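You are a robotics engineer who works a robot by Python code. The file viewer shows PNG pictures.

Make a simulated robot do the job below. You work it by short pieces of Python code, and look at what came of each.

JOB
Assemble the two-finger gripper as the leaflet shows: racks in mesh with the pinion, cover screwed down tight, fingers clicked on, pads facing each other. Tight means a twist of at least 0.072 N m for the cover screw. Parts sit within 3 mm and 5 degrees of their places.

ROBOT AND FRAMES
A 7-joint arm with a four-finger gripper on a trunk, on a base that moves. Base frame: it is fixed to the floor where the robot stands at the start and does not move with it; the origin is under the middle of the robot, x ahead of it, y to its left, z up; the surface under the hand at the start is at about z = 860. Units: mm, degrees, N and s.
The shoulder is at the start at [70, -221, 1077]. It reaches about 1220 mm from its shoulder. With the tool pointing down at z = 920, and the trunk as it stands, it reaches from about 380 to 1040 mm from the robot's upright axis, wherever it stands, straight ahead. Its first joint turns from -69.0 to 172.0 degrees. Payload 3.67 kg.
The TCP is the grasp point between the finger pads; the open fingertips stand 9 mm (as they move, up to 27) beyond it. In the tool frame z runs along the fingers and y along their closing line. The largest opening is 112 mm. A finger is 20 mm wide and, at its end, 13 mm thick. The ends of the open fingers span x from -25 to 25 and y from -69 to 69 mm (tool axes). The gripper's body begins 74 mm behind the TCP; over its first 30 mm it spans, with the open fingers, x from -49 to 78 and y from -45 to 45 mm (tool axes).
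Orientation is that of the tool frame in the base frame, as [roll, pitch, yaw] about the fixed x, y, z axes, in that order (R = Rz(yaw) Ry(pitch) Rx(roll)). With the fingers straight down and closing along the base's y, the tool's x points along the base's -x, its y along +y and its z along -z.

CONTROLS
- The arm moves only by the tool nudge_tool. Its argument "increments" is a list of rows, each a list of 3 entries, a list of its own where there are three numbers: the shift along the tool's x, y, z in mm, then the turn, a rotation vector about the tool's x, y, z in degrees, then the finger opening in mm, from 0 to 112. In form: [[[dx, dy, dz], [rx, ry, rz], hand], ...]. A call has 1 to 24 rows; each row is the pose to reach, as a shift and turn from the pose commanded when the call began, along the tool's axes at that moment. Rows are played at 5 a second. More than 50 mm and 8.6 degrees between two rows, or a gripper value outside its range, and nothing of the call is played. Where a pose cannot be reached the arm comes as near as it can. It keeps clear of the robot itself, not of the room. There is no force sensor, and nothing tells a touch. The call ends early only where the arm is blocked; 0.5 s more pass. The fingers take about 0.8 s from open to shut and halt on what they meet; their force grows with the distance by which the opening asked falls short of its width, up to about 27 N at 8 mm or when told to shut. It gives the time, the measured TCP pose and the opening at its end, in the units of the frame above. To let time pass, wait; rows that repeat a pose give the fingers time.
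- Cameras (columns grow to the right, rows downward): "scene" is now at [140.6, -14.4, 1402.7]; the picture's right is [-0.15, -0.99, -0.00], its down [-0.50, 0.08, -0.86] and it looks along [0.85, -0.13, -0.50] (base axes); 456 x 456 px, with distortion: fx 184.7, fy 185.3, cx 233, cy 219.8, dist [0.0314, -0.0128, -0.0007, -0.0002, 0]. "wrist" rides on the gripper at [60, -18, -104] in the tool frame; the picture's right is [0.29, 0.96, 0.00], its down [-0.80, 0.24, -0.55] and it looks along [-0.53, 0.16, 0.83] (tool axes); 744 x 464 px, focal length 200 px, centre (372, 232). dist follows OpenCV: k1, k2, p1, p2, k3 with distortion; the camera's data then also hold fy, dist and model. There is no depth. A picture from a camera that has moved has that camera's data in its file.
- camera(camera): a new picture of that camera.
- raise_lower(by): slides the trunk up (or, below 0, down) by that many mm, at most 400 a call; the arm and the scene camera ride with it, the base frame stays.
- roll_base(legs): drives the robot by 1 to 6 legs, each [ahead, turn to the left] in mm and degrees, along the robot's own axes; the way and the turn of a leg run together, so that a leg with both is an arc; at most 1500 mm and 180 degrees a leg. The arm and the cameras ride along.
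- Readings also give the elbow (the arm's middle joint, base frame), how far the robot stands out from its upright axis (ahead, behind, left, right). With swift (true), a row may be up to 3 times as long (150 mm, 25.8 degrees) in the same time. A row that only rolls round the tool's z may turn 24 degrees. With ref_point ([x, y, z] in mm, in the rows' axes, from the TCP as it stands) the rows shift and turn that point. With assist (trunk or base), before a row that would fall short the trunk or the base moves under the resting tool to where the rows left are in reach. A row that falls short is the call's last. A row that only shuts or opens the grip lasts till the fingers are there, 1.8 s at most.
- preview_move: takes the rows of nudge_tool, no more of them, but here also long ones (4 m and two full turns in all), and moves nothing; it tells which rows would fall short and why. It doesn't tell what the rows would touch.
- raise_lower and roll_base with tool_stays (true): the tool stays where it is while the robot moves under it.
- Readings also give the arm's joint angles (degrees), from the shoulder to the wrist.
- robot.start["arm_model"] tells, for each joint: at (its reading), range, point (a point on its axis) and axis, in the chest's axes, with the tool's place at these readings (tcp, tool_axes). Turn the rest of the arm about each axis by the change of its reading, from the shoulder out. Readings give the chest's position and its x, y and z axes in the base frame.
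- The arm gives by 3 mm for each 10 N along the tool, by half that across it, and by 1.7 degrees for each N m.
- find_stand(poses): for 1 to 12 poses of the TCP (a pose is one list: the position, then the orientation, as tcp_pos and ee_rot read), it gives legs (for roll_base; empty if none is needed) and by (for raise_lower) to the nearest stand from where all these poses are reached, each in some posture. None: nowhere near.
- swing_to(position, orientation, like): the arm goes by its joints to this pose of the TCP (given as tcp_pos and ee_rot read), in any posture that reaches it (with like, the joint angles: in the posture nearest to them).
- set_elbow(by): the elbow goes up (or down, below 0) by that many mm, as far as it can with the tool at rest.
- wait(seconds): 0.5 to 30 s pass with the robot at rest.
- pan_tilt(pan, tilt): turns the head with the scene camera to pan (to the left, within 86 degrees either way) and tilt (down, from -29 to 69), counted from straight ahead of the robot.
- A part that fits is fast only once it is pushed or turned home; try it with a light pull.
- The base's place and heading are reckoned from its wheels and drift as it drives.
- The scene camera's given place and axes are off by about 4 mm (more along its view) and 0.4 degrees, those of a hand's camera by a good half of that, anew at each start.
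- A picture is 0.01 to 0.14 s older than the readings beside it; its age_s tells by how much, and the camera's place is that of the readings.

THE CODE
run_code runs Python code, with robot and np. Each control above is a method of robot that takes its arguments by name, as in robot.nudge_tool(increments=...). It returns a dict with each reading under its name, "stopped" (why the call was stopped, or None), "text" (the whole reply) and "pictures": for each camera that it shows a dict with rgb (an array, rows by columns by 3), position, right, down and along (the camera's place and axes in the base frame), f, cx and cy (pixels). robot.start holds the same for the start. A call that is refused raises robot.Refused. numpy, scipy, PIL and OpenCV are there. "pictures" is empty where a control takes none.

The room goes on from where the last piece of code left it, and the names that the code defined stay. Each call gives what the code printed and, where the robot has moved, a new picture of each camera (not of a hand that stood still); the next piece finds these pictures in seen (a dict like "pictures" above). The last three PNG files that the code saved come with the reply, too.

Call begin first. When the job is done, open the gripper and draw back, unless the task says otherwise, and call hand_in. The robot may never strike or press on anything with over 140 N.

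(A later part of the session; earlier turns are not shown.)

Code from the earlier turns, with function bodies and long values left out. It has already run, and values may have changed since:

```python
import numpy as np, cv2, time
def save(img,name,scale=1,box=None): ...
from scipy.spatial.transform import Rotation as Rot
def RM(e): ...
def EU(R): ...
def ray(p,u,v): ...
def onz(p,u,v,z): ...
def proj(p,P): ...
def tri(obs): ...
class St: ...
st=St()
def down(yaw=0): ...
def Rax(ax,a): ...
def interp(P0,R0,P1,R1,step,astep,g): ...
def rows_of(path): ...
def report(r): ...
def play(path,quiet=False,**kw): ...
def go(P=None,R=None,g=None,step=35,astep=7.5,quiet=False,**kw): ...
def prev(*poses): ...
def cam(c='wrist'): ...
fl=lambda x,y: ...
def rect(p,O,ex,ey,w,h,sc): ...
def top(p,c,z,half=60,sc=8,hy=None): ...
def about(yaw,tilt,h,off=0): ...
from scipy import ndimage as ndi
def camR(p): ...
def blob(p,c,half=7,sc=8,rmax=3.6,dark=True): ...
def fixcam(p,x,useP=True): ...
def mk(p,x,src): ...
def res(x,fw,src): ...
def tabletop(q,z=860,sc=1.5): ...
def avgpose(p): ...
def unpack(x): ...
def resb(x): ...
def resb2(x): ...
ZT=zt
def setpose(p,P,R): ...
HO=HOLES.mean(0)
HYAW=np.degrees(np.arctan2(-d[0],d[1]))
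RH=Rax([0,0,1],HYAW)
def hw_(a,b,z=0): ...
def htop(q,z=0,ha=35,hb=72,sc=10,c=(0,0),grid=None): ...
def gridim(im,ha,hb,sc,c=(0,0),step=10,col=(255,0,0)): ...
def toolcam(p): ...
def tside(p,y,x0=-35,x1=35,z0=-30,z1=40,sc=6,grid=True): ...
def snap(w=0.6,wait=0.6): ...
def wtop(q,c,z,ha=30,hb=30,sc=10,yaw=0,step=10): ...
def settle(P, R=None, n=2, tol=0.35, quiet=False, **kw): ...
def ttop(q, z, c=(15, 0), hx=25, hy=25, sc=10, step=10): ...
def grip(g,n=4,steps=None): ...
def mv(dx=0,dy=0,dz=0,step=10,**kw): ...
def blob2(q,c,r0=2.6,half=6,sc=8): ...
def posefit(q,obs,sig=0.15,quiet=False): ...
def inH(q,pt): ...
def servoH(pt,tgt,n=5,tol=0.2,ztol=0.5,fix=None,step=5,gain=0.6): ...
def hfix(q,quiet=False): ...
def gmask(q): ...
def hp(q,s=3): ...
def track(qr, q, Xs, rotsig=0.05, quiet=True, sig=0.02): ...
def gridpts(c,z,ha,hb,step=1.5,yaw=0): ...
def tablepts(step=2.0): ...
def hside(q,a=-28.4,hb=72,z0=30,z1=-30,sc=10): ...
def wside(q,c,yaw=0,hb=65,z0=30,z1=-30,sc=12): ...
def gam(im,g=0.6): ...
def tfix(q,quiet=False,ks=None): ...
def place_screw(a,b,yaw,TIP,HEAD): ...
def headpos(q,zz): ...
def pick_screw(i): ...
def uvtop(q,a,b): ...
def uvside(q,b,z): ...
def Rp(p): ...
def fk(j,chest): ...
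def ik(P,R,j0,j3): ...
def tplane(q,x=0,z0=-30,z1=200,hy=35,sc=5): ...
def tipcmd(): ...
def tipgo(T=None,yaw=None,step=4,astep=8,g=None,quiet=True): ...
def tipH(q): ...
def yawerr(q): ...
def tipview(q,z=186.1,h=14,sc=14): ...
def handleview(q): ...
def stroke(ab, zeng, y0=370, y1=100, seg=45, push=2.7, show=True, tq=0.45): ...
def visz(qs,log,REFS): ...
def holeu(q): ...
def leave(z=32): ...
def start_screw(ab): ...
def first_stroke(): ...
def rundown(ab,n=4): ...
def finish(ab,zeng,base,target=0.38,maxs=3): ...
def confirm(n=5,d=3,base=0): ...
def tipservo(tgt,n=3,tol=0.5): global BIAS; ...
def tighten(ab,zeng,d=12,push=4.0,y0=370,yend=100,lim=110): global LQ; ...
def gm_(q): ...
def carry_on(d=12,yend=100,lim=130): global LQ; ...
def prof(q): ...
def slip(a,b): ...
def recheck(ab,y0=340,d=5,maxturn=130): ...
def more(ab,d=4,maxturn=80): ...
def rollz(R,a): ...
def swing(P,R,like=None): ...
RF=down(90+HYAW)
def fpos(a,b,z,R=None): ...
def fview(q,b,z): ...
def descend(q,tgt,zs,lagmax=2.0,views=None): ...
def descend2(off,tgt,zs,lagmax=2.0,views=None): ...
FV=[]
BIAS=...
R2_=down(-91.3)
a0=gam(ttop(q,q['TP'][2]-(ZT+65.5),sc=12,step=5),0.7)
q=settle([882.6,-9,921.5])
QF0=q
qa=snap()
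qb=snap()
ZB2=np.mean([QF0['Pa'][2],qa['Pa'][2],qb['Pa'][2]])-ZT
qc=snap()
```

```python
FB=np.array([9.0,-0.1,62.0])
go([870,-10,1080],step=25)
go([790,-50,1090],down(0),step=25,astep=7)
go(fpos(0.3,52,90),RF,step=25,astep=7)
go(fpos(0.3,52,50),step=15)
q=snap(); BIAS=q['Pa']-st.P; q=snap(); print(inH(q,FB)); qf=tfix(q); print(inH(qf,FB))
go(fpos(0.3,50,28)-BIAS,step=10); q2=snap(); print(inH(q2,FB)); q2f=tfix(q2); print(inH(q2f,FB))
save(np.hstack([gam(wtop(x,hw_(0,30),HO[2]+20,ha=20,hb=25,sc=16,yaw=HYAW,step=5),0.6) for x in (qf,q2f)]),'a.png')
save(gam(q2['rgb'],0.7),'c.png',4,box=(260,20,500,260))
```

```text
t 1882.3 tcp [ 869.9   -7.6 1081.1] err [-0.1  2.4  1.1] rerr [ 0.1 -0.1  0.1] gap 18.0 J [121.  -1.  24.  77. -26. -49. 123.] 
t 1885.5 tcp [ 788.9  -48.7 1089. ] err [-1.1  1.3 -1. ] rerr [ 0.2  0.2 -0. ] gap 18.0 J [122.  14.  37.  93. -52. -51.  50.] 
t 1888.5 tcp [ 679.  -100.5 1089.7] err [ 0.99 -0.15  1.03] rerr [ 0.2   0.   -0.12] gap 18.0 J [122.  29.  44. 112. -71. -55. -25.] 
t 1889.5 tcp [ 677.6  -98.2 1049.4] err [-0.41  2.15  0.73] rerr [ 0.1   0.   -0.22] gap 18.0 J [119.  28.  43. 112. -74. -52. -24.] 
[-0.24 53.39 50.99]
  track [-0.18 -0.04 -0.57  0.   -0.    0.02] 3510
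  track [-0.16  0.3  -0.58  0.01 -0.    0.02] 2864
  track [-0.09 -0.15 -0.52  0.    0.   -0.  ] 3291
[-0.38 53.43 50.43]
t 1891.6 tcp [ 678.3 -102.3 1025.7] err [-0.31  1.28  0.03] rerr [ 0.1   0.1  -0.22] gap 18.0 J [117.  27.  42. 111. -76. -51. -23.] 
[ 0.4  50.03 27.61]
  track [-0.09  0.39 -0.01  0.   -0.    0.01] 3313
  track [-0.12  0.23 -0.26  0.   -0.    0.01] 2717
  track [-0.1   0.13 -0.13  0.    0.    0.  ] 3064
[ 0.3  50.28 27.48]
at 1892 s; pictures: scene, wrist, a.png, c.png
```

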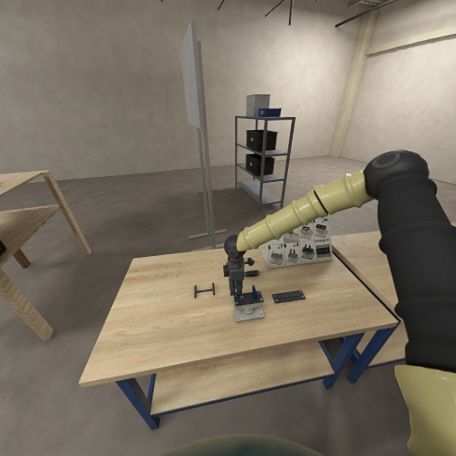

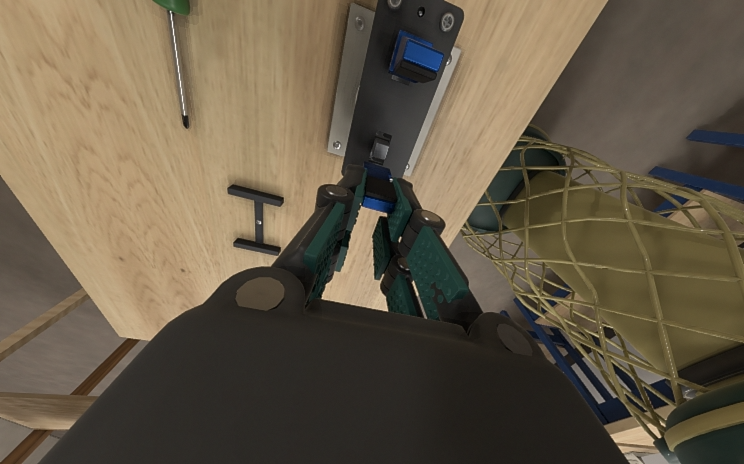

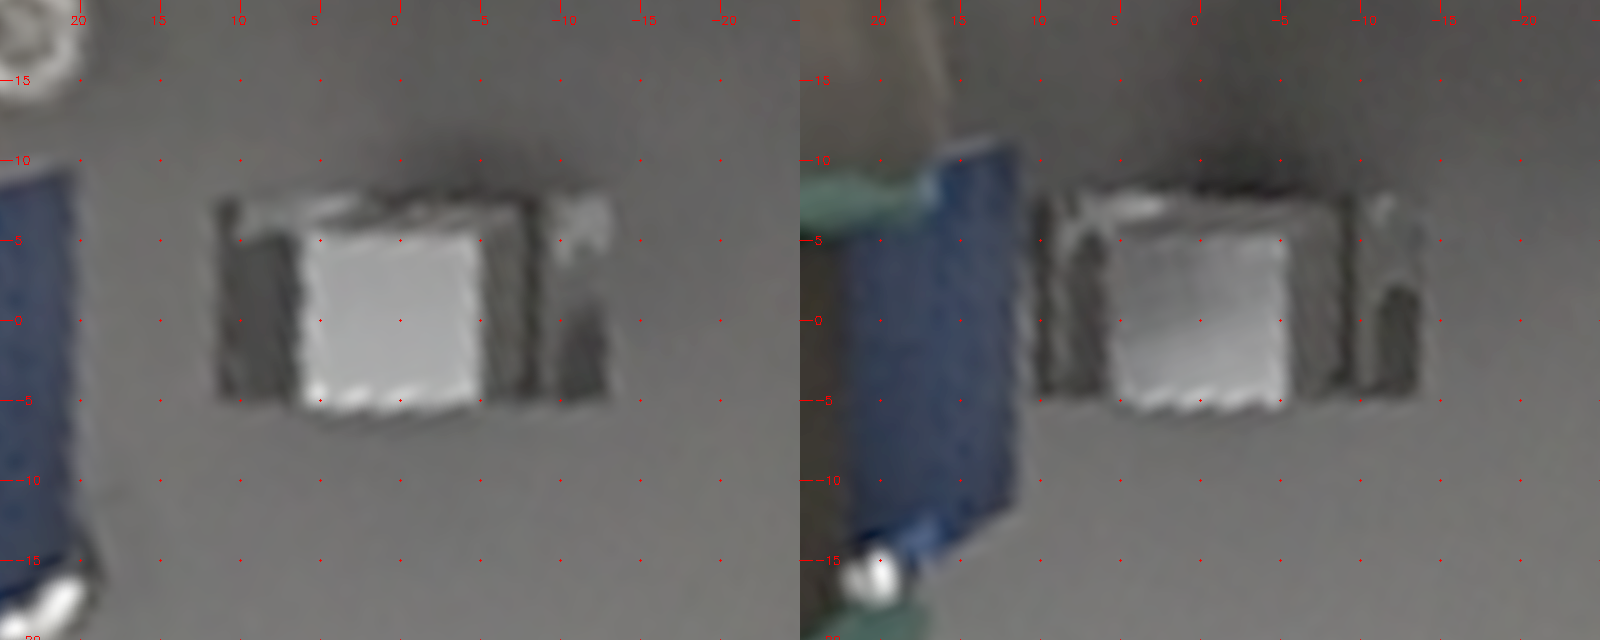

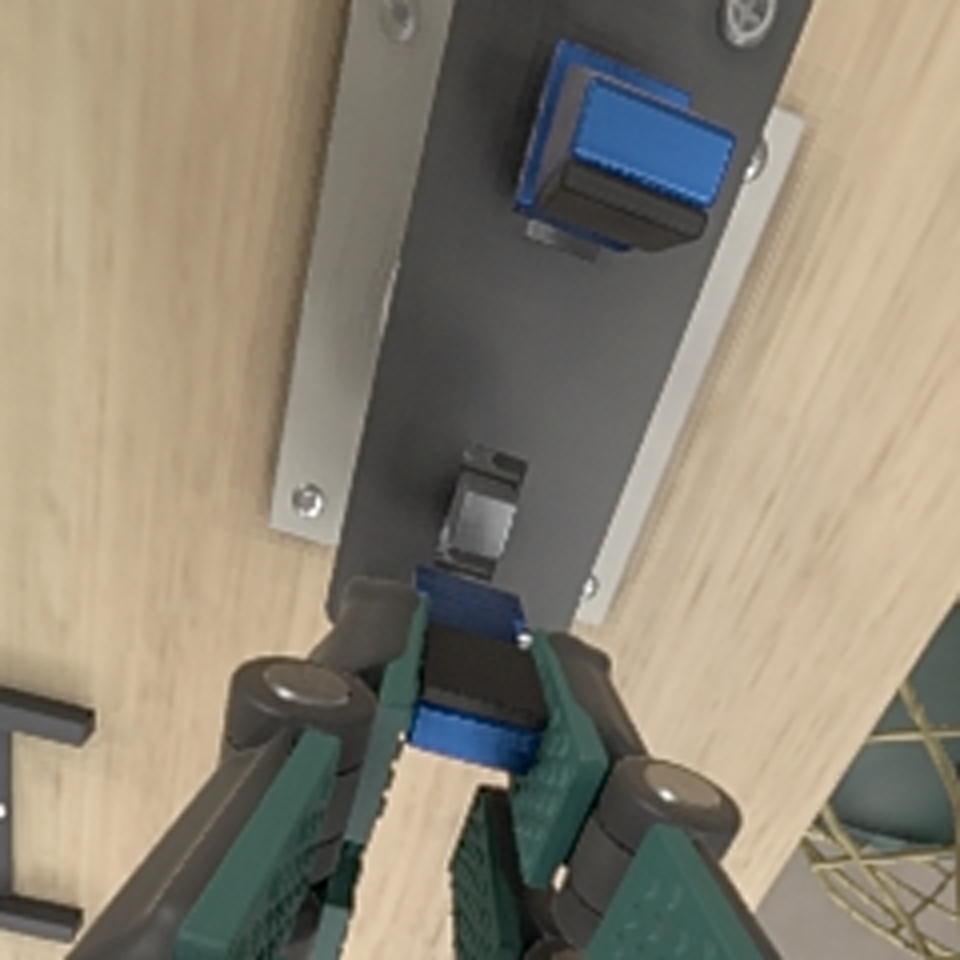

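```python
go(fpos(0.1,30.2,26)-BIAS,step=8)
q=servoH(FB,[0.1,30.2,23],fix=tfix,tol=0.3,n=7,ztol=0.7)
print(inH(q,FB), np.degrees(Rot.from_matrix(q['TR']@RF.T).as_rotvec()))
VS=[]
if np.abs(inH(q,FB)[:2]-[0.1,30.2]).max()<0.6:
    q,off2=descend(q,(0.1,30.2),[21,19.5,18,16.5,15,13.5,12],lagmax=1.6,views=VS)
    save(np.hstack([gam(ttop(x,62,c=(16,0),hx=20,hy=16,sc=10,step=5),0.6) for x in VS[-6:]]),'a.png')
```

```text
t 1893.2 tcp [ 677.3 -122.6 1023. ] err [-1.43  0.78 -0.67] rerr [ 0.2   0.1  -0.22] gap 18.0 J [118.  29.  41. 111. -76. -51. -24.] 
  -> [ 0.3  29.86 22.83]
  -> [ 0.33 29.79 22.85]
  -> [-0.06 30.47 23.47]
[-0.06 30.47 23.47] [ 0.2   0.04 -0.23]
21 [ 0.35 29.81 20.97] lag -0.03 [ 0.16  0.07 -0.21] 18.0
19.5 [ 0.8  30.38 19.56] lag 0.06 [ 0.19  0.09 -0.21] 18.0
18 [-0.12 30.31 18.14] lag 0.14 [ 0.18  0.01 -0.24] 18.0
16.5 [ 0.15 29.9  16.72] lag 0.22 [ 0.26  0.06 -0.22] 18.0
15 [ 0.41 30.57 15.3 ] lag 0.30 [ 0.17  0.02 -0.22] 18.0
13.5 [ 0.55 30.17 13.83] lag 0.33 [ 0.19  0.05 -0.21] 18.0
12 [ 0.65 30.66 11.62] lag -0.38 [ 0.11  0.08 -0.24] 18.0
at 1905 s; pictures: scene, wrist, a.png
```

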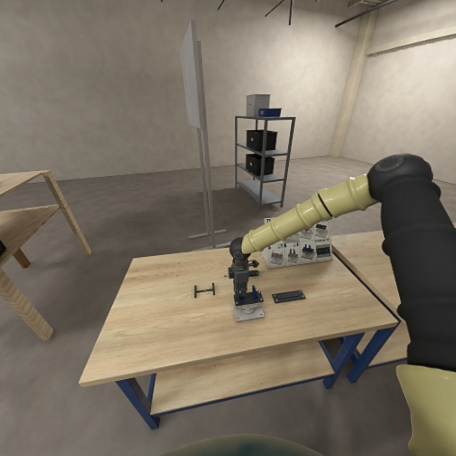

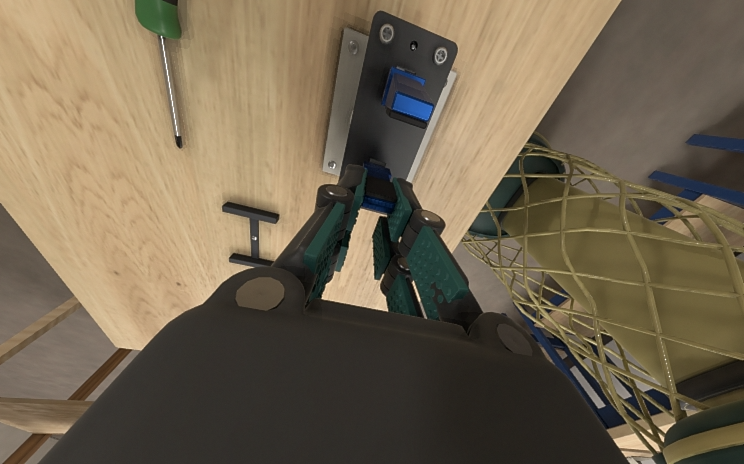

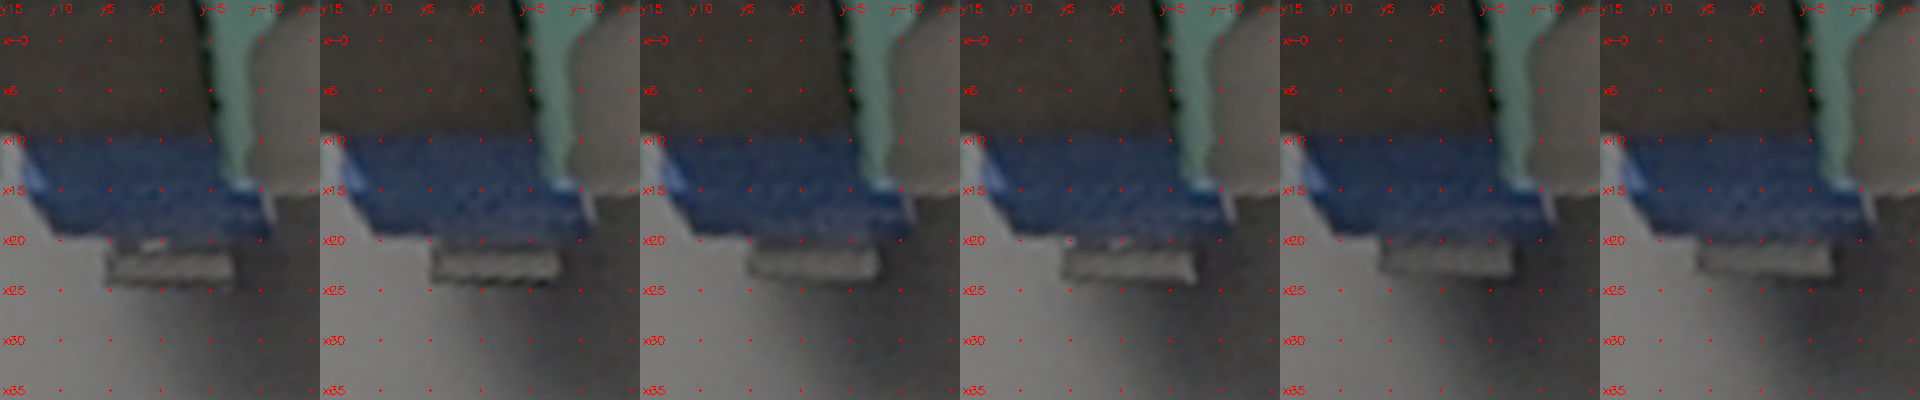

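```python
def descend2(off,tgt,zs,lagmax=2.0,views=None):
    for z in zs:
        go(hw_(*(np.array([tgt[0],tgt[1],z])-off))-st.R@FB,step=2,quiet=True)
        q=tfix(snap(w=1),quiet=True); h=inH(q,FB)
        print(z,h,'lag %.2f'%(h[2]-z),np.degrees(Rot.from_matrix(q['TR']@st.R.T).as_rotvec()),q['g'])
        if views is not None: views.append(q)
        if h[2]-z>lagmax: break
    return q
off2=off2+[0.3,0.1,0]
VS=[]
q=descend2(off2,(0.1,30.2),[10.5,9,8,7,6,4.5,3,1.5,0,-0.5],lagmax=7.2,views=VS)
print('pull')
q=descend2(off2,(0.1,30.2),[4,7,8,9,9.7],lagmax=99,views=VS)
save(np.hstack([gam(ttop(x,62,c=(16,0),hx=20,hy=16,sc=10,step=5),0.6) for x in VS[-6:]]),'a.png')
```

```text
10.5 [-0.25 30.31 10.23] lag -0.27 [ 0.16 -0.02 -0.27] 18.0
9 [ 0.11 29.93  8.75] lag -0.25 [ 0.2   0.06 -0.27] 18.0
8 [ 0.45 30.54  7.34] lag -0.66 [ 0.18  0.03 -0.23] 18.0
7 [ 0.59 30.32  7.23] lag 0.23 [ 0.18  0.03 -0.23] 18.0
6 [ 0.39 30.47  7.49] lag 1.49 [ 0.09 -0.01 -0.21] 18.0
4.5 [ 0.33 30.46  7.51] lag 3.01 [ 0.08  0.02 -0.22] 18.0
3 [ 0.49 30.4   7.49] lag 4.49 [ 0.06  0.11 -0.21] 18.0
1.5 [ 0.3  30.63  7.42] lag 5.92 [-0.19 -0.12 -0.17] 18.0
0 [ 0.34 30.54  7.39] lag 7.39 [-0.29 -0.2  -0.17] 18.0
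pull
4 [ 0.42 30.51  7.44] lag 3.44 [-0.12 -0.12 -0.18] 18.0
7 [ 0.6  30.09  7.52] lag 0.52 [ 0.07  0.05 -0.24] 18.0
8 [-0.04 29.92  7.56] lag -0.44 [ 0.04 -0.13 -0.15] 18.0
9 [ 0.25 29.77  7.75] lag -1.25 [ 0.25  0.01 -0.3 ] 18.0
9.7 [ 0.54 29.99  7.91] lag -1.79 [ 0.22 -0.05 -0.29] 18.0
at 1920 s; pictures: scene, wrist, a.png
```

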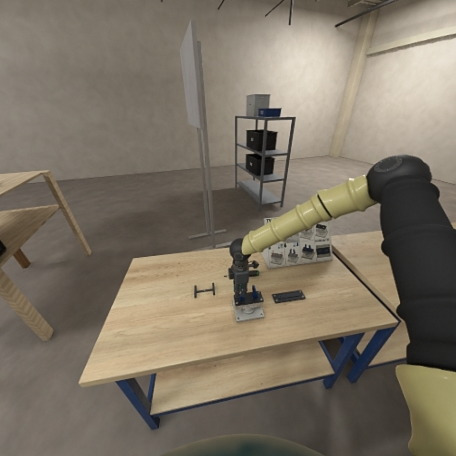

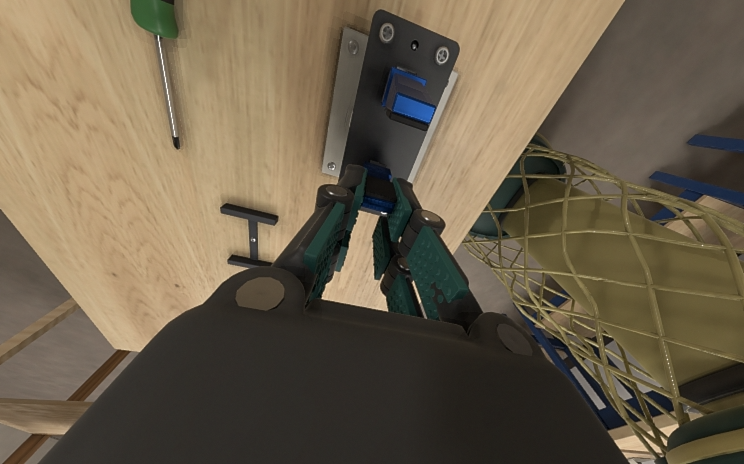

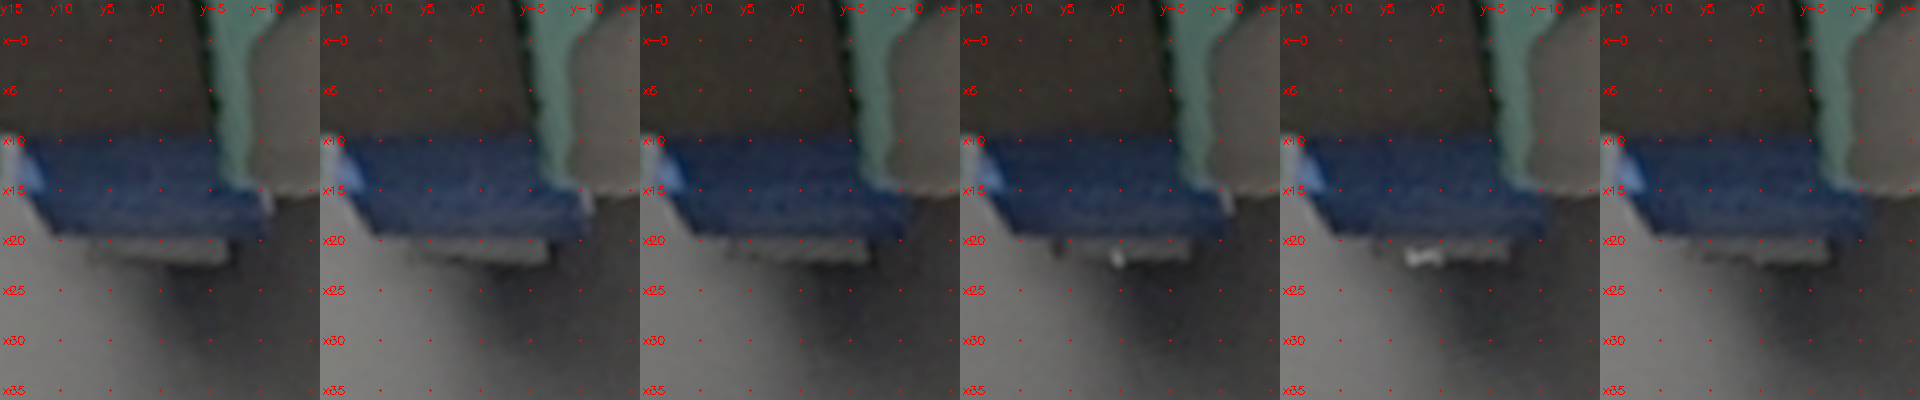

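```python
MS=[]
for b in (30.2,28.0,30.3):
    q=descend2(off2,(0.1,b),[7.4],lagmax=99); MS.append(q)
save(np.vstack([gam(wtop(x,hw_(0,0),HO[2]+73,ha=13,hb=36,sc=14,yaw=HYAW,step=5),0.7) for x in MS]),'a.png')
```

```text
7.4 [ 0.68 30.2   7.43] lag 0.03 [ 0.05  0.08 -0.22] 18.0
7.4 [ 0.45 28.08  7.54] lag 0.14 [ 0.17  0.09 -0.23] 18.0
7.4 [ 0.7  29.52  7.33] lag -0.07 [ 0.02  0.   -0.25] 18.0
at 1924 s; pictures: scene, wrist, a.png
```

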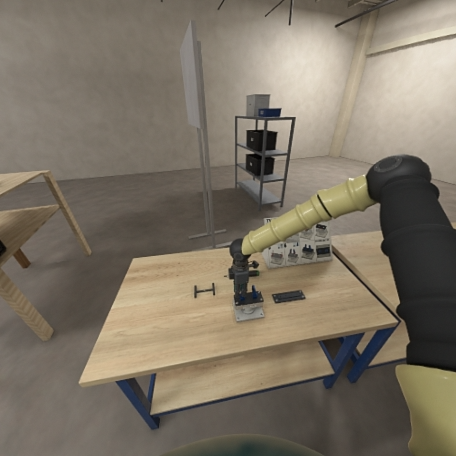

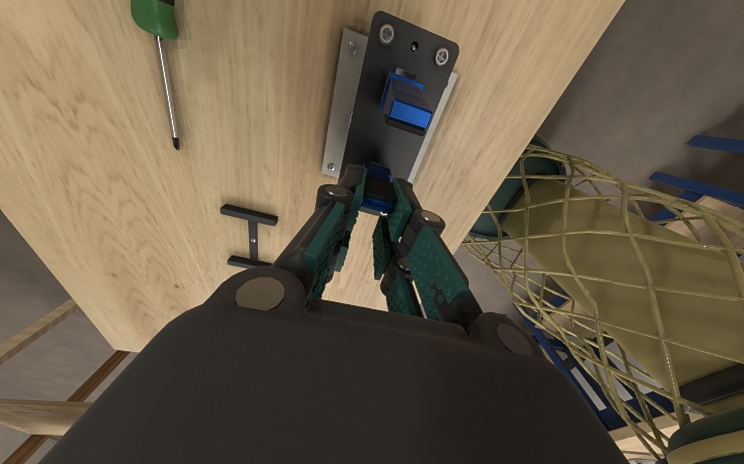

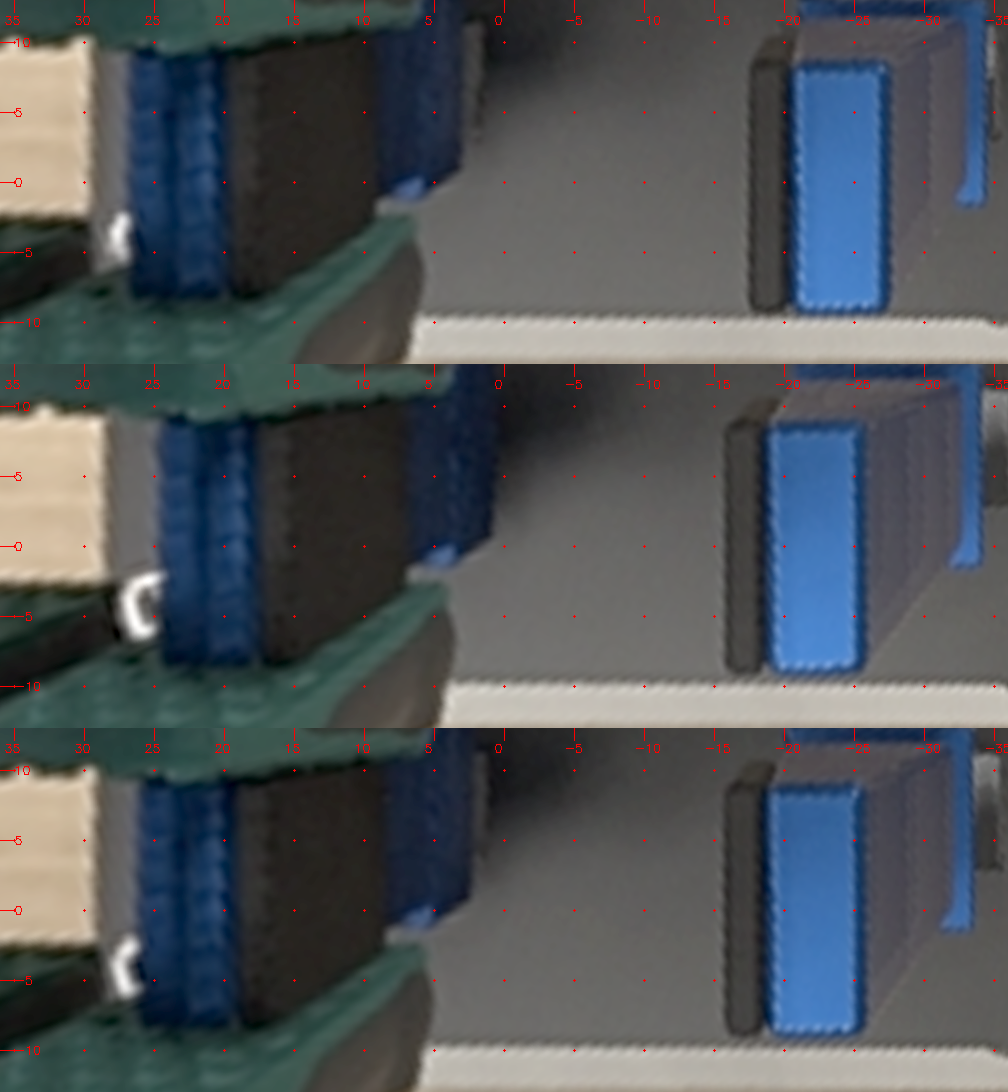

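```python
def rfinger(q):
    sc=10; im=wtop(q,hw_(0,-25),HO[2]+73,ha=4,hb=12,sc=sc,yaw=HYAW,step=0).astype(float)
    m=((im[...,2]-im[...,0])>45).mean(0)>0.5
    lab,n=ndi.label(m); 
    k=1+np.argmax([(lab==i+1).sum() for i in range(n)]); idx=np.where(lab==k)[0]
    return -25+12-(idx.mean()+.5)/sc-6.8, len(idx)/sc
print([rfinger(x) for x in MS])
for b in (31.0,31.6,32.2):
    q=descend2(off2,(0.1,b),[7.4],lagmax=99); r_=rfinger(q); print('right',r_)
    if r_[0]<-30.1: break
q=descend2(off2,(0.1,30.6),[7.3],lagmax=99); print('right',rfinger(q))
save(gam(wtop(q,hw_(0,0),HO[2]+73,ha=13,hb=36,sc=14,yaw=HYAW,step=5),0.7),'a.png')
```

```text
[(np.float64(-30.85), 6.7), (np.float64(-29.1), 6.8), (np.float64(-29.05), 6.7)]
7.4 [ 0.82 29.94  7.38] lag -0.02 [ 0.01  0.03 -0.28] 18.0
right (np.float64(-29.1), 6.8)
7.4 [ 0.9  30.93  7.4 ] lag 0.00 [ 0.1   0.1  -0.26] 18.0
right (np.float64(-29.150000000000002), 6.7)
7.4 [ 0.28 31.5   7.41] lag 0.01 [ 0.   -0.14 -0.24] 18.0
right (np.float64(-29.05), 6.7)
7.3 [ 0.21 30.38  7.43] lag 0.13 [ 0.07 -0.01 -0.25] 18.0
right (np.float64(-29.1), 6.6)
at 1928 s; pictures: scene, wrist, a.png
```

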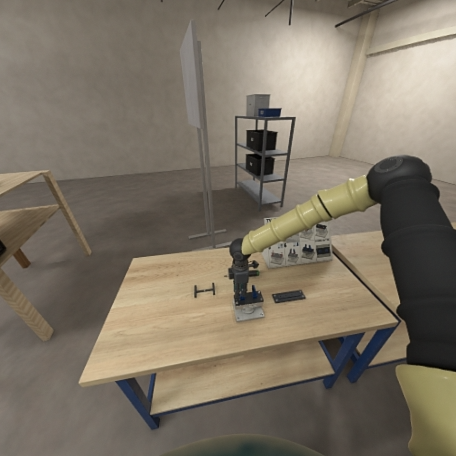

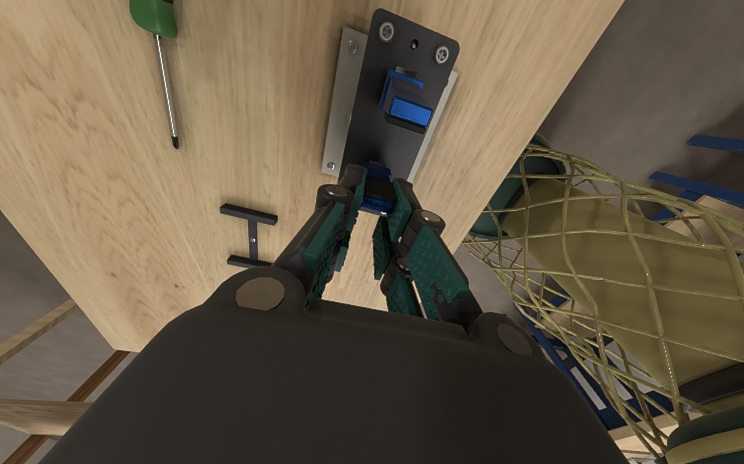

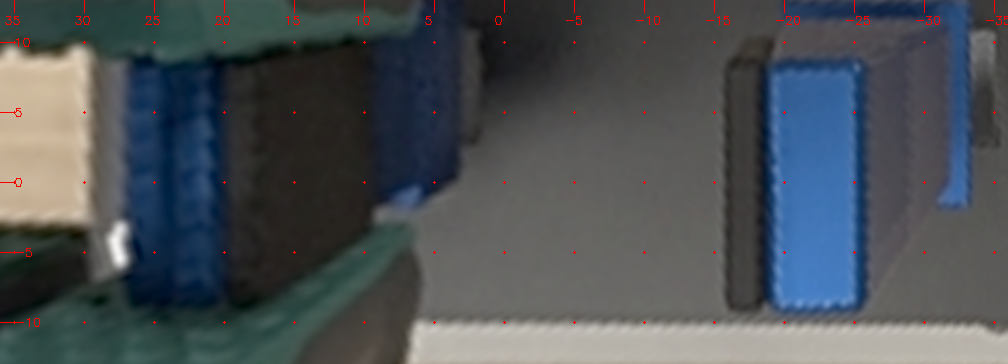

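```python
MS=[]
for b in (32.2,32.9,33.6,34.3):
    q=descend2(off2,(0.1,b),[7.4],lagmax=99); r_=rfinger(q); print('right',r_); MS.append(q)
    if r_[0]<-30.0: break
save(np.vstack([gam(wtop(x,hw_(0,0),HO[2]+73,ha=13,hb=36,sc=14,yaw=HYAW,step=5),0.7) for x in MS]),'a.png')
```

```text
7.4 [-0.1  31.78  7.45] lag 0.05 [ 0.01 -0.15 -0.16] 18.0
right (np.float64(-29.150000000000002), 6.7)
7.4 [-0.12 31.79  7.45] lag 0.05 [ 0.01 -0.15 -0.16] 18.0
right (np.float64(-29.150000000000002), 6.7)
7.4 [-0.1  32.24  7.41] lag 0.01 [-0.06 -0.05 -0.13] 18.0
right (np.float64(-29.45), 6.7)
7.4 [-0.06 32.81  7.28] lag -0.12 [-0.11 -0.06 -0.04] 18.0
right (np.float64(-29.6), 6.8)
at 1932 s; pictures: scene, wrist, a.png
```

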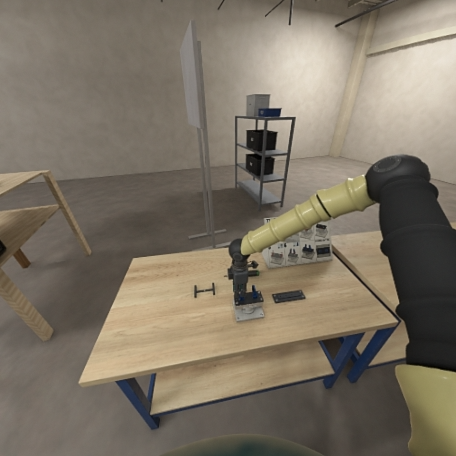

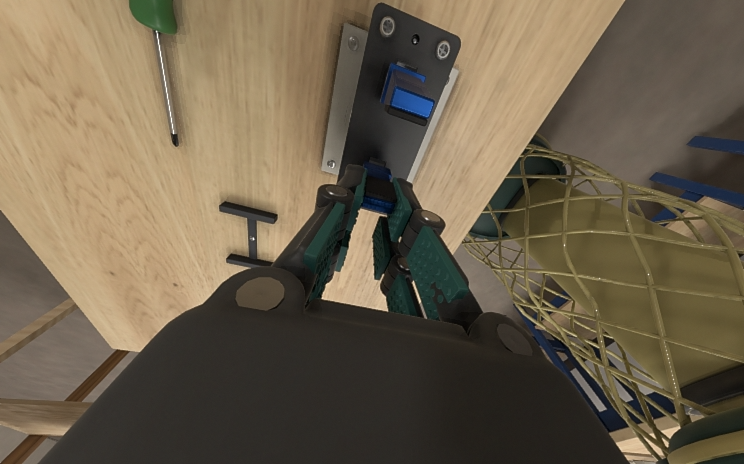

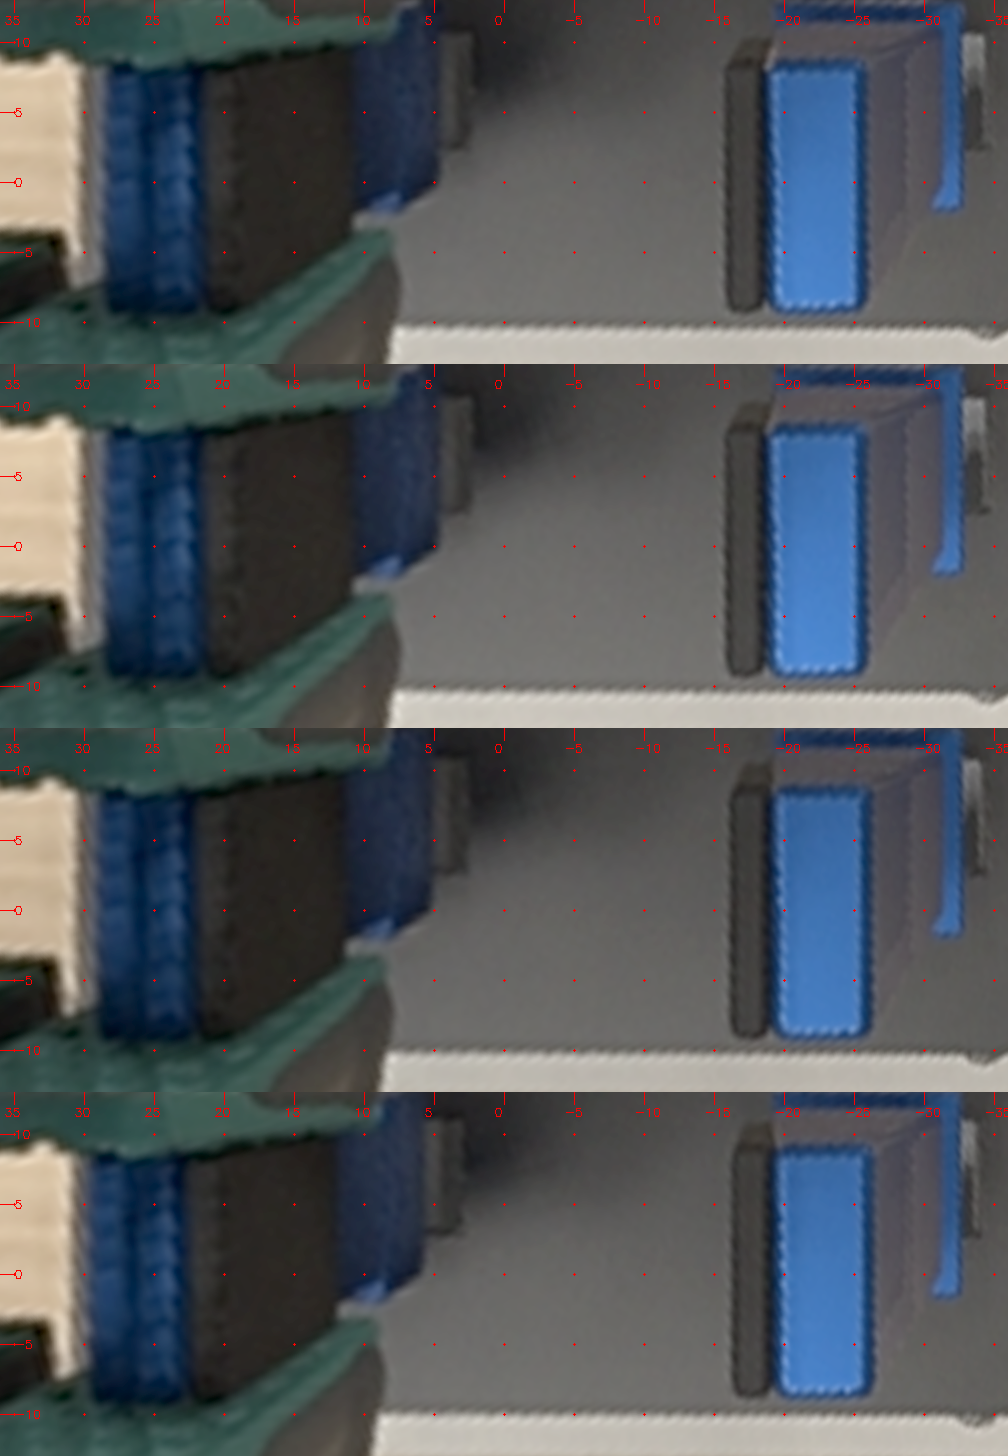

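```python
for b in (32.0,30.6):
    q=descend2(off2,(0.1,b),[7.3],lagmax=99); print('right',rfinger(q))
h=inH(q,FB)
if abs(h[1]-30.3)>0.6:
    go(st.P+RH@[0,(30.3-h[1])*0.8,0],quiet=True); q=tfix(snap(w=1),quiet=True); print(inH(q,FB),rfinger(q))
grip(22,steps=[11,15,18.5],n=3); grip(40,steps=[28,34],n=3)
mv(dz=50,step=10)
go(hw_(-18,50,115)-BIAS,g=70); q=tfix(snap(w=1),quiet=True); QE=[q]
save(np.vstack([gam(wtop(q,hw_(0,0),HO[2]+z,ha=30,hb=70,sc=10,yaw=HYAW,step=10),0.6) for z in (73,7.3)]),'a.png')
```

```text
7.3 [ 0.01 31.87  7.32] lag 0.02 [ 0.07 -0.01 -0.08] 18.0
right (np.float64(-29.55), 6.7)
7.3 [ 0.09 30.48  7.33] lag 0.03 [ 0.06  0.01 -0.17] 18.0
right (np.float64(-29.6), 6.8)
t 1936.6 tcp [ 677.8 -122.3 1006.2] err [-0.51  0.65  0.45] rerr [-0.    0.1  -0.12] gap 22.1 J [116.  29.  40. 111. -77. -50. -24.] 
t 1938.4 tcp [ 677.6 -122.4 1006.3] err [-0.71  0.55  0.55] rerr [ 0.1   0.2  -0.02] gap 40.0 J [116.  29.  40. 111. -77. -50. -24.] 
t 1939.8 tcp [ 677.3 -122.8 1056. ] err [-1.01  0.15  0.25] rerr [ 0.1   0.1  -0.02] gap 40.0 J [120.  30.  42. 112. -74. -53. -26.] 
t 1940.7 tcp [ 659.3 -113.6 1051.4] err [-1.26 -0.73  0.73] rerr [ 0.1   0.2  -0.02] gap 70.1 J [120.  30.  42. 114. -75. -52. -22.]
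at 1941 s; pictures: scene, wrist, a.png
```

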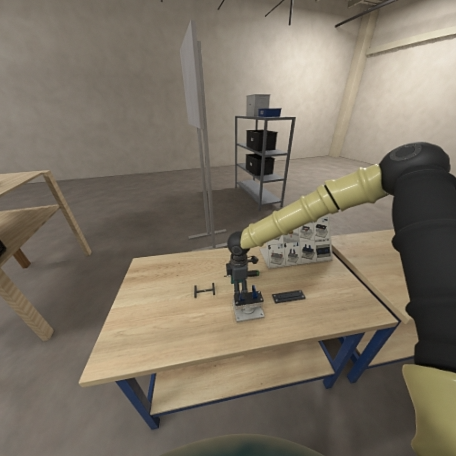

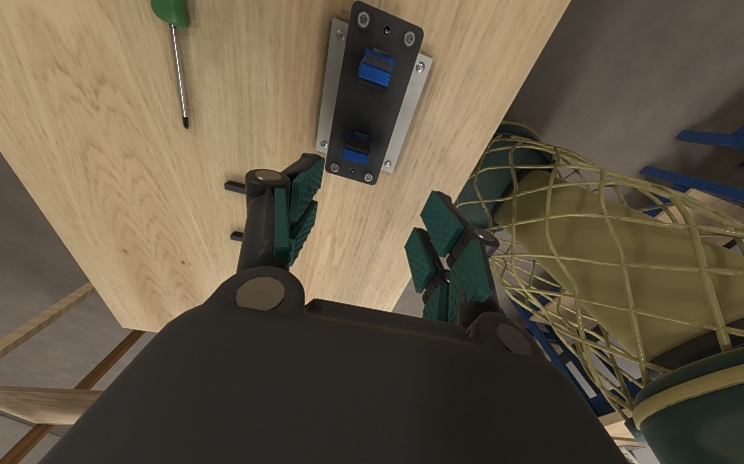

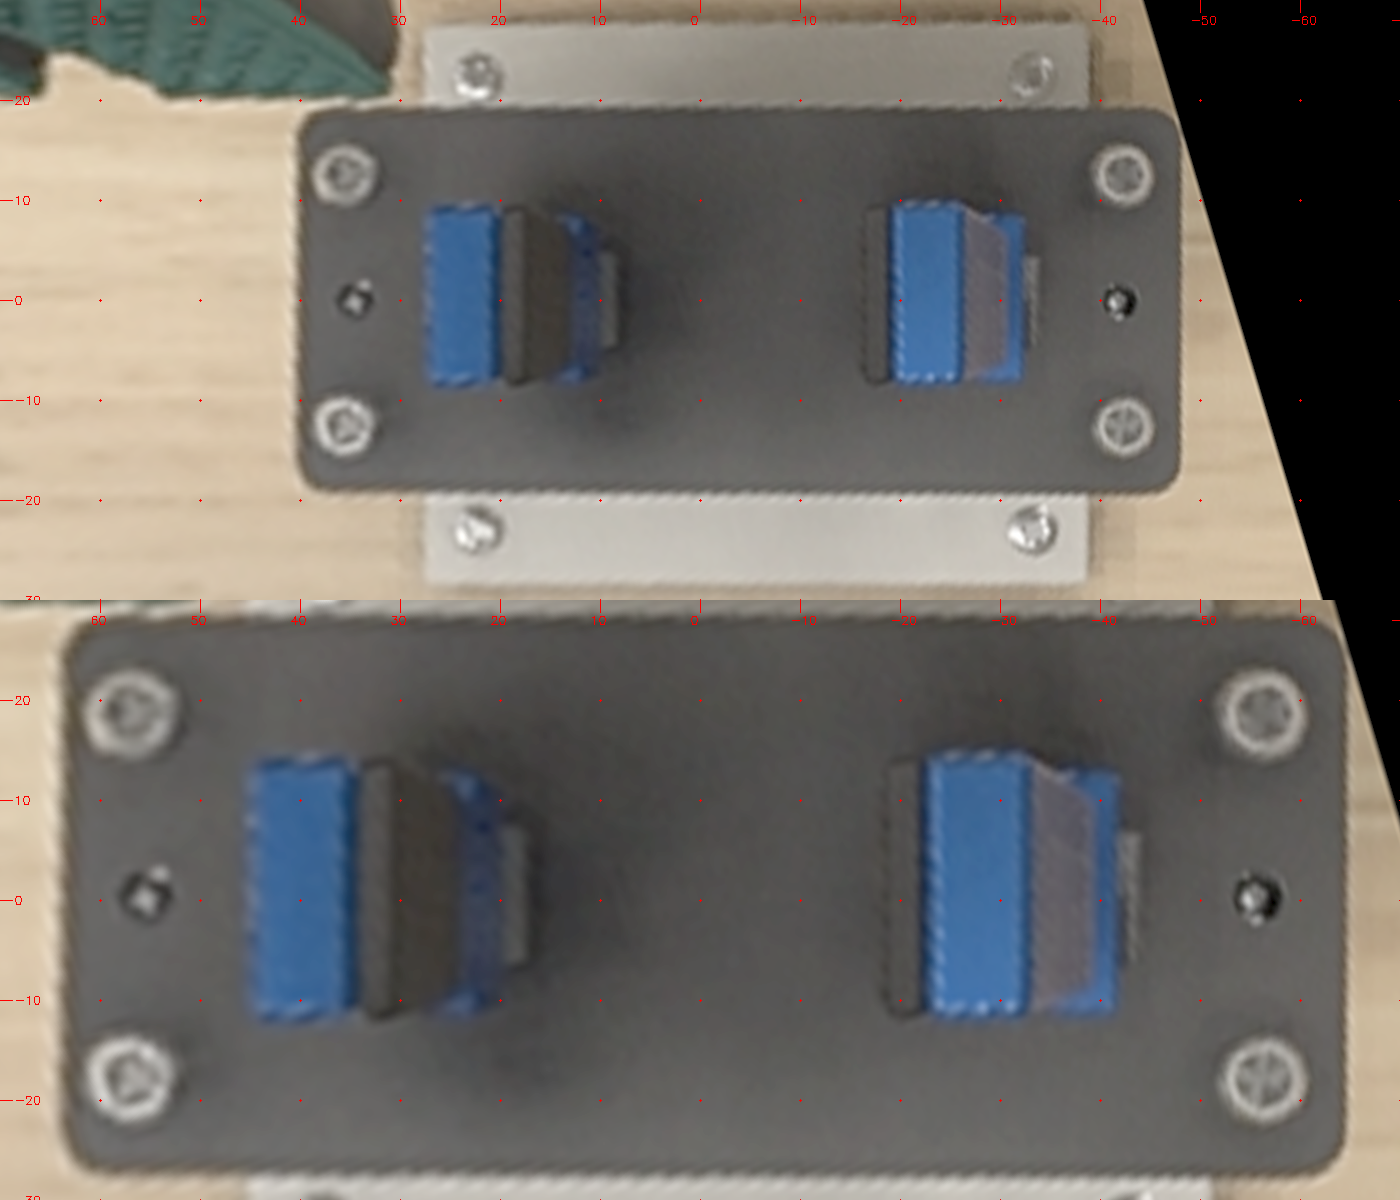

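```python
RS=Rax([0,1,0],-55)@down(90); print(RS[:,2])
poses=[([620,-90,1085],down(90)),([600,-85,1060],Rax([0,1,0],-30)@down(90)),([605,-85,1000],RS)]
r=prev(*poses)
if 'every row is in reach' in r['text']:
    for P,R in poses: go(P,R,g=40,step=20,astep=6)
    q=snap(w=1); QE.append(q)
    save(gam(wside(q,hw_(0,0,0),yaw=HYAW,hb=70,z0=80,z1=-15,sc=9),0.7),'a.png'); save(gam(q['rgb'],0.7),'w.png',2)
```

```text
[ 0.82  0.   -0.57]
every row is in reach
t 1942.4 tcp [ 619.8  -90.2 1086.8] err [-0.2 -0.2  1.8] rerr [-0.3  0.1  0.2] gap 39.9 J [124.  29.  44. 119. -74. -53. -17.] 
t 1943.8 tcp [ 600.2  -85.3 1060.3] err [ 0.2 -0.3  0.3] rerr [0.1 0.  0.1] gap 39.9 J [ 124.   25.   38.  135. -128.  -54.   31.] 
t 1945.3 tcp [ 605.1  -85.  1000.8] err [0.1 0.  0.8] rerr [ 0.1 -0.1 -0. ] gap 39.9 J [ 109.   21.   34.  137. -164.  -82.   51.]
at 1946 s; pictures: scene, wrist, a.png, w.png
```

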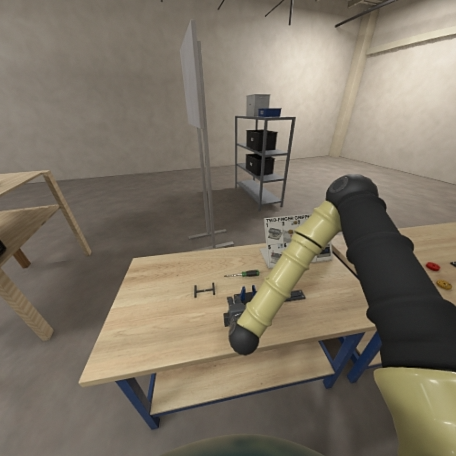

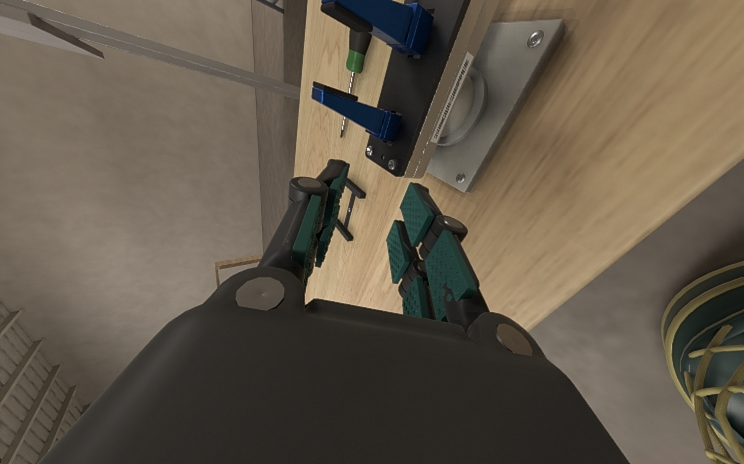

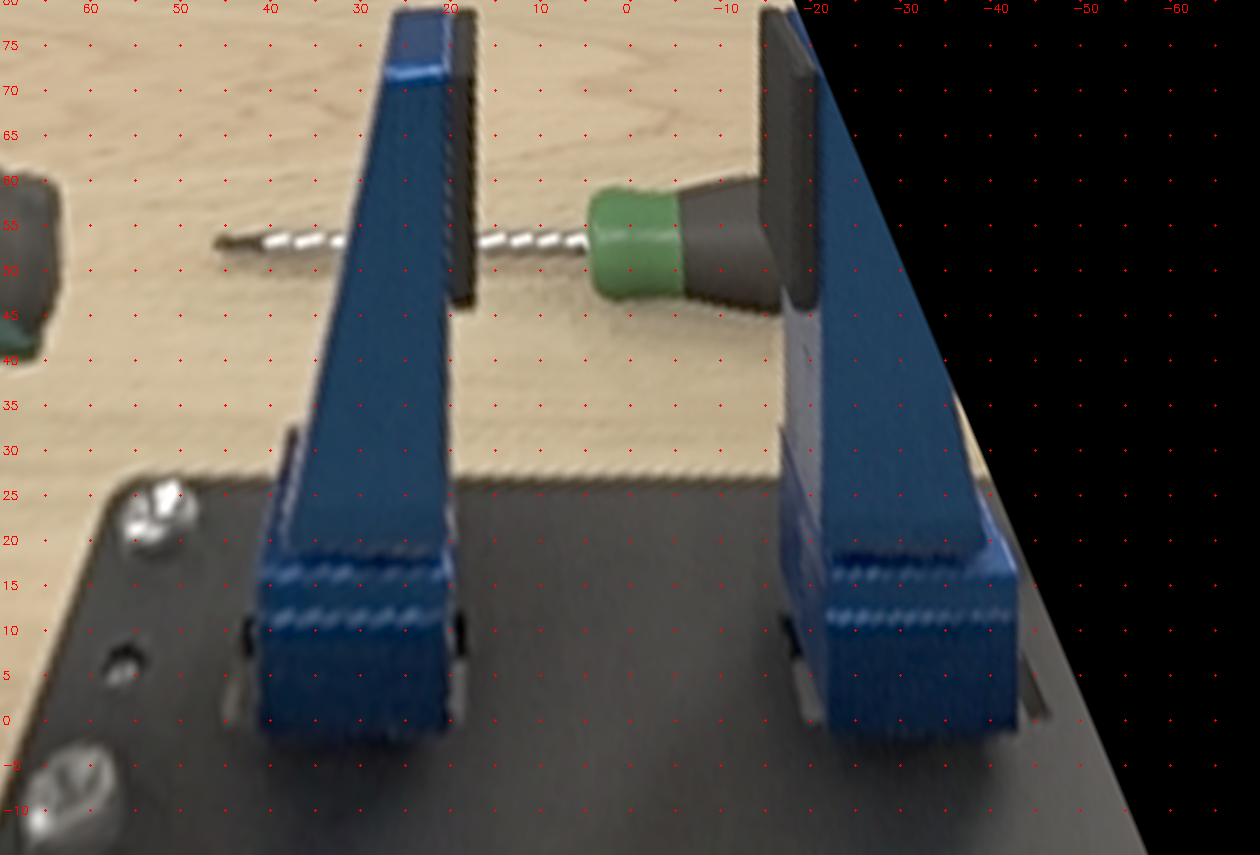

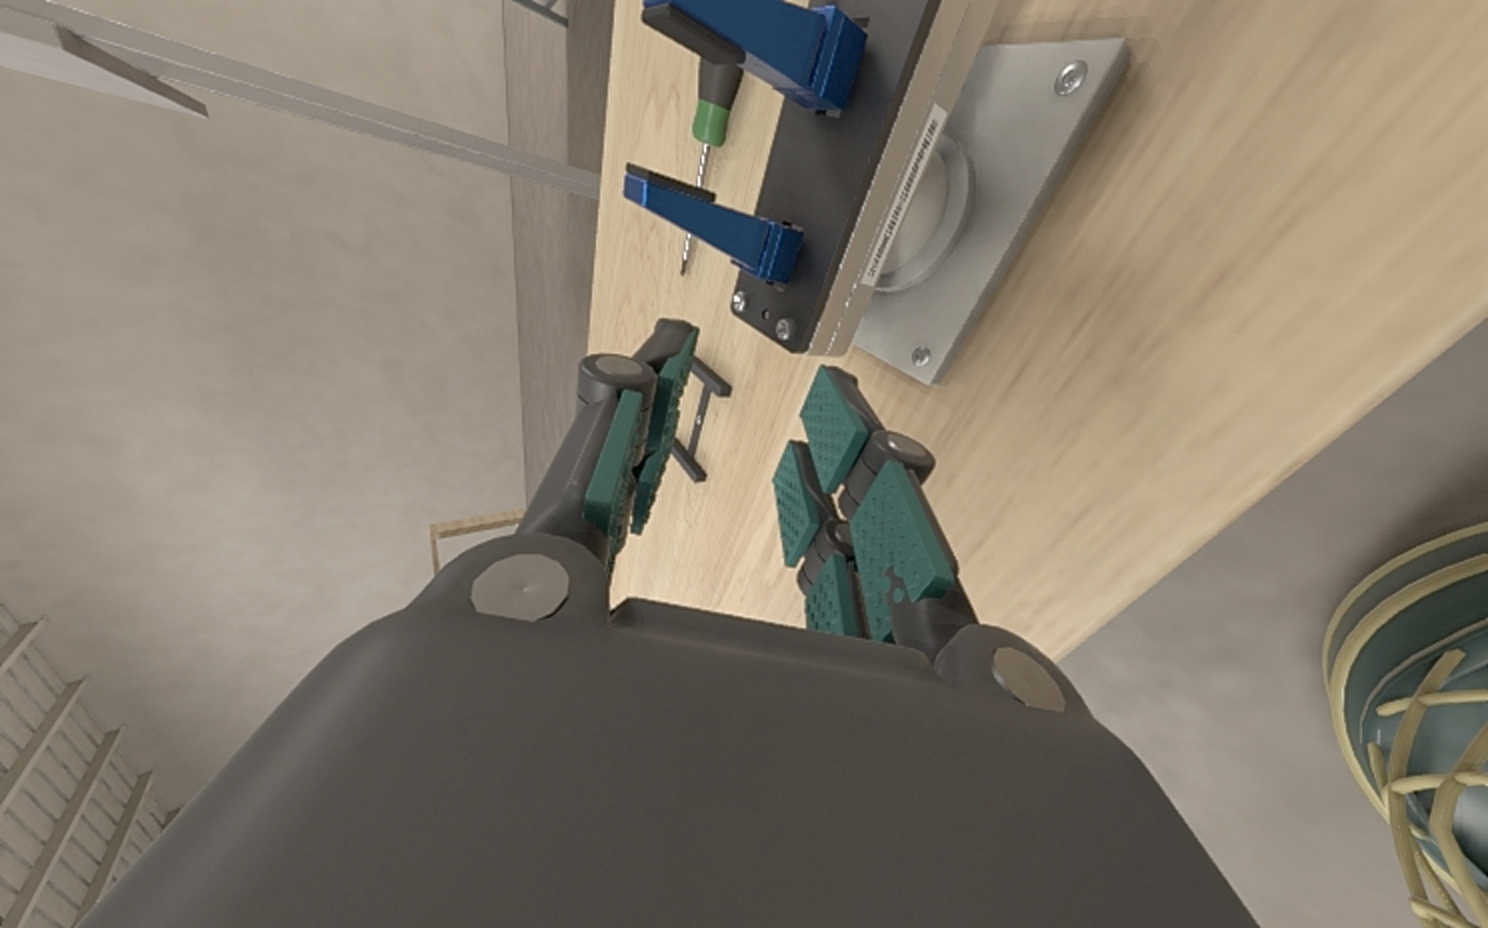

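```python
go([600,-85,1060],Rax([0,1,0],-30)@down(90),step=20,astep=6)
go([620,-90,1110],down(90),step=20,astep=6)
go([690,-250,1200],down(0),g=112,step=25,astep=7)
robot.wait(seconds=2)
q=snap(w=1); s=cam('scene')
save(gam(wtop(q,(780,-170),ZT+14,ha=170,hb=260,sc=2.5,step=50),0.8),'a.png'); save(s['rgb'],'s.png',5,box=(170,200,350,340))
print(st.last['text'])
```

```text
t 1947.4 tcp [ 601.5  -84.  1060. ] err [1.5 1.  0. ] rerr [ 0.1 -0.1 -0. ] gap 39.9 J [ 124.   24.   38.  135. -128.  -54.   32.] 
t 1948.9 tcp [ 620.8  -90.1 1112.1] err [ 0.8 -0.1  2.1] rerr [-0.   0.   0.1] gap 39.9 J [128.  27.  41. 120. -69. -51. -20.] 
t 1951.9 tcp [ 690.2 -250.9 1199.4] err [ 0.2 -0.9 -0.6] rerr [ 0.3 -0.  -0.3] gap 111.6 J [143.  32.  24. 112. -52. -53.  40.] 
t: 1954.5
tcp_pos: [689.8, -248.5, 1200.3]
ee_rot: [179.8, 0.1, 180.0]
finger_gap: 111.6
joint angles: [143.1, 32.2, 24.4, 111.5, -52.0, -53.4, 40.2]
elbow: [365.1, -484.8, 1689.7]
trunk travel left (down, up): [-799.0, 41.0]
robot x, y, heading: [1.7, -6.3, 0.4]
stands out: [759.0, 280.0, 300.0, 581.0]
chest position: [0.2, -1.0, 1350.7]
chest axes: [[1.0, 0.0, -0.0002], [0.0, 1.0, 0.0004], [0.0002, -0.0004, 1.0]]
head pan, tilt: [-8.8, 30.1]
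at 1954 s; pictures: scene, wrist, a.png, s.png
```

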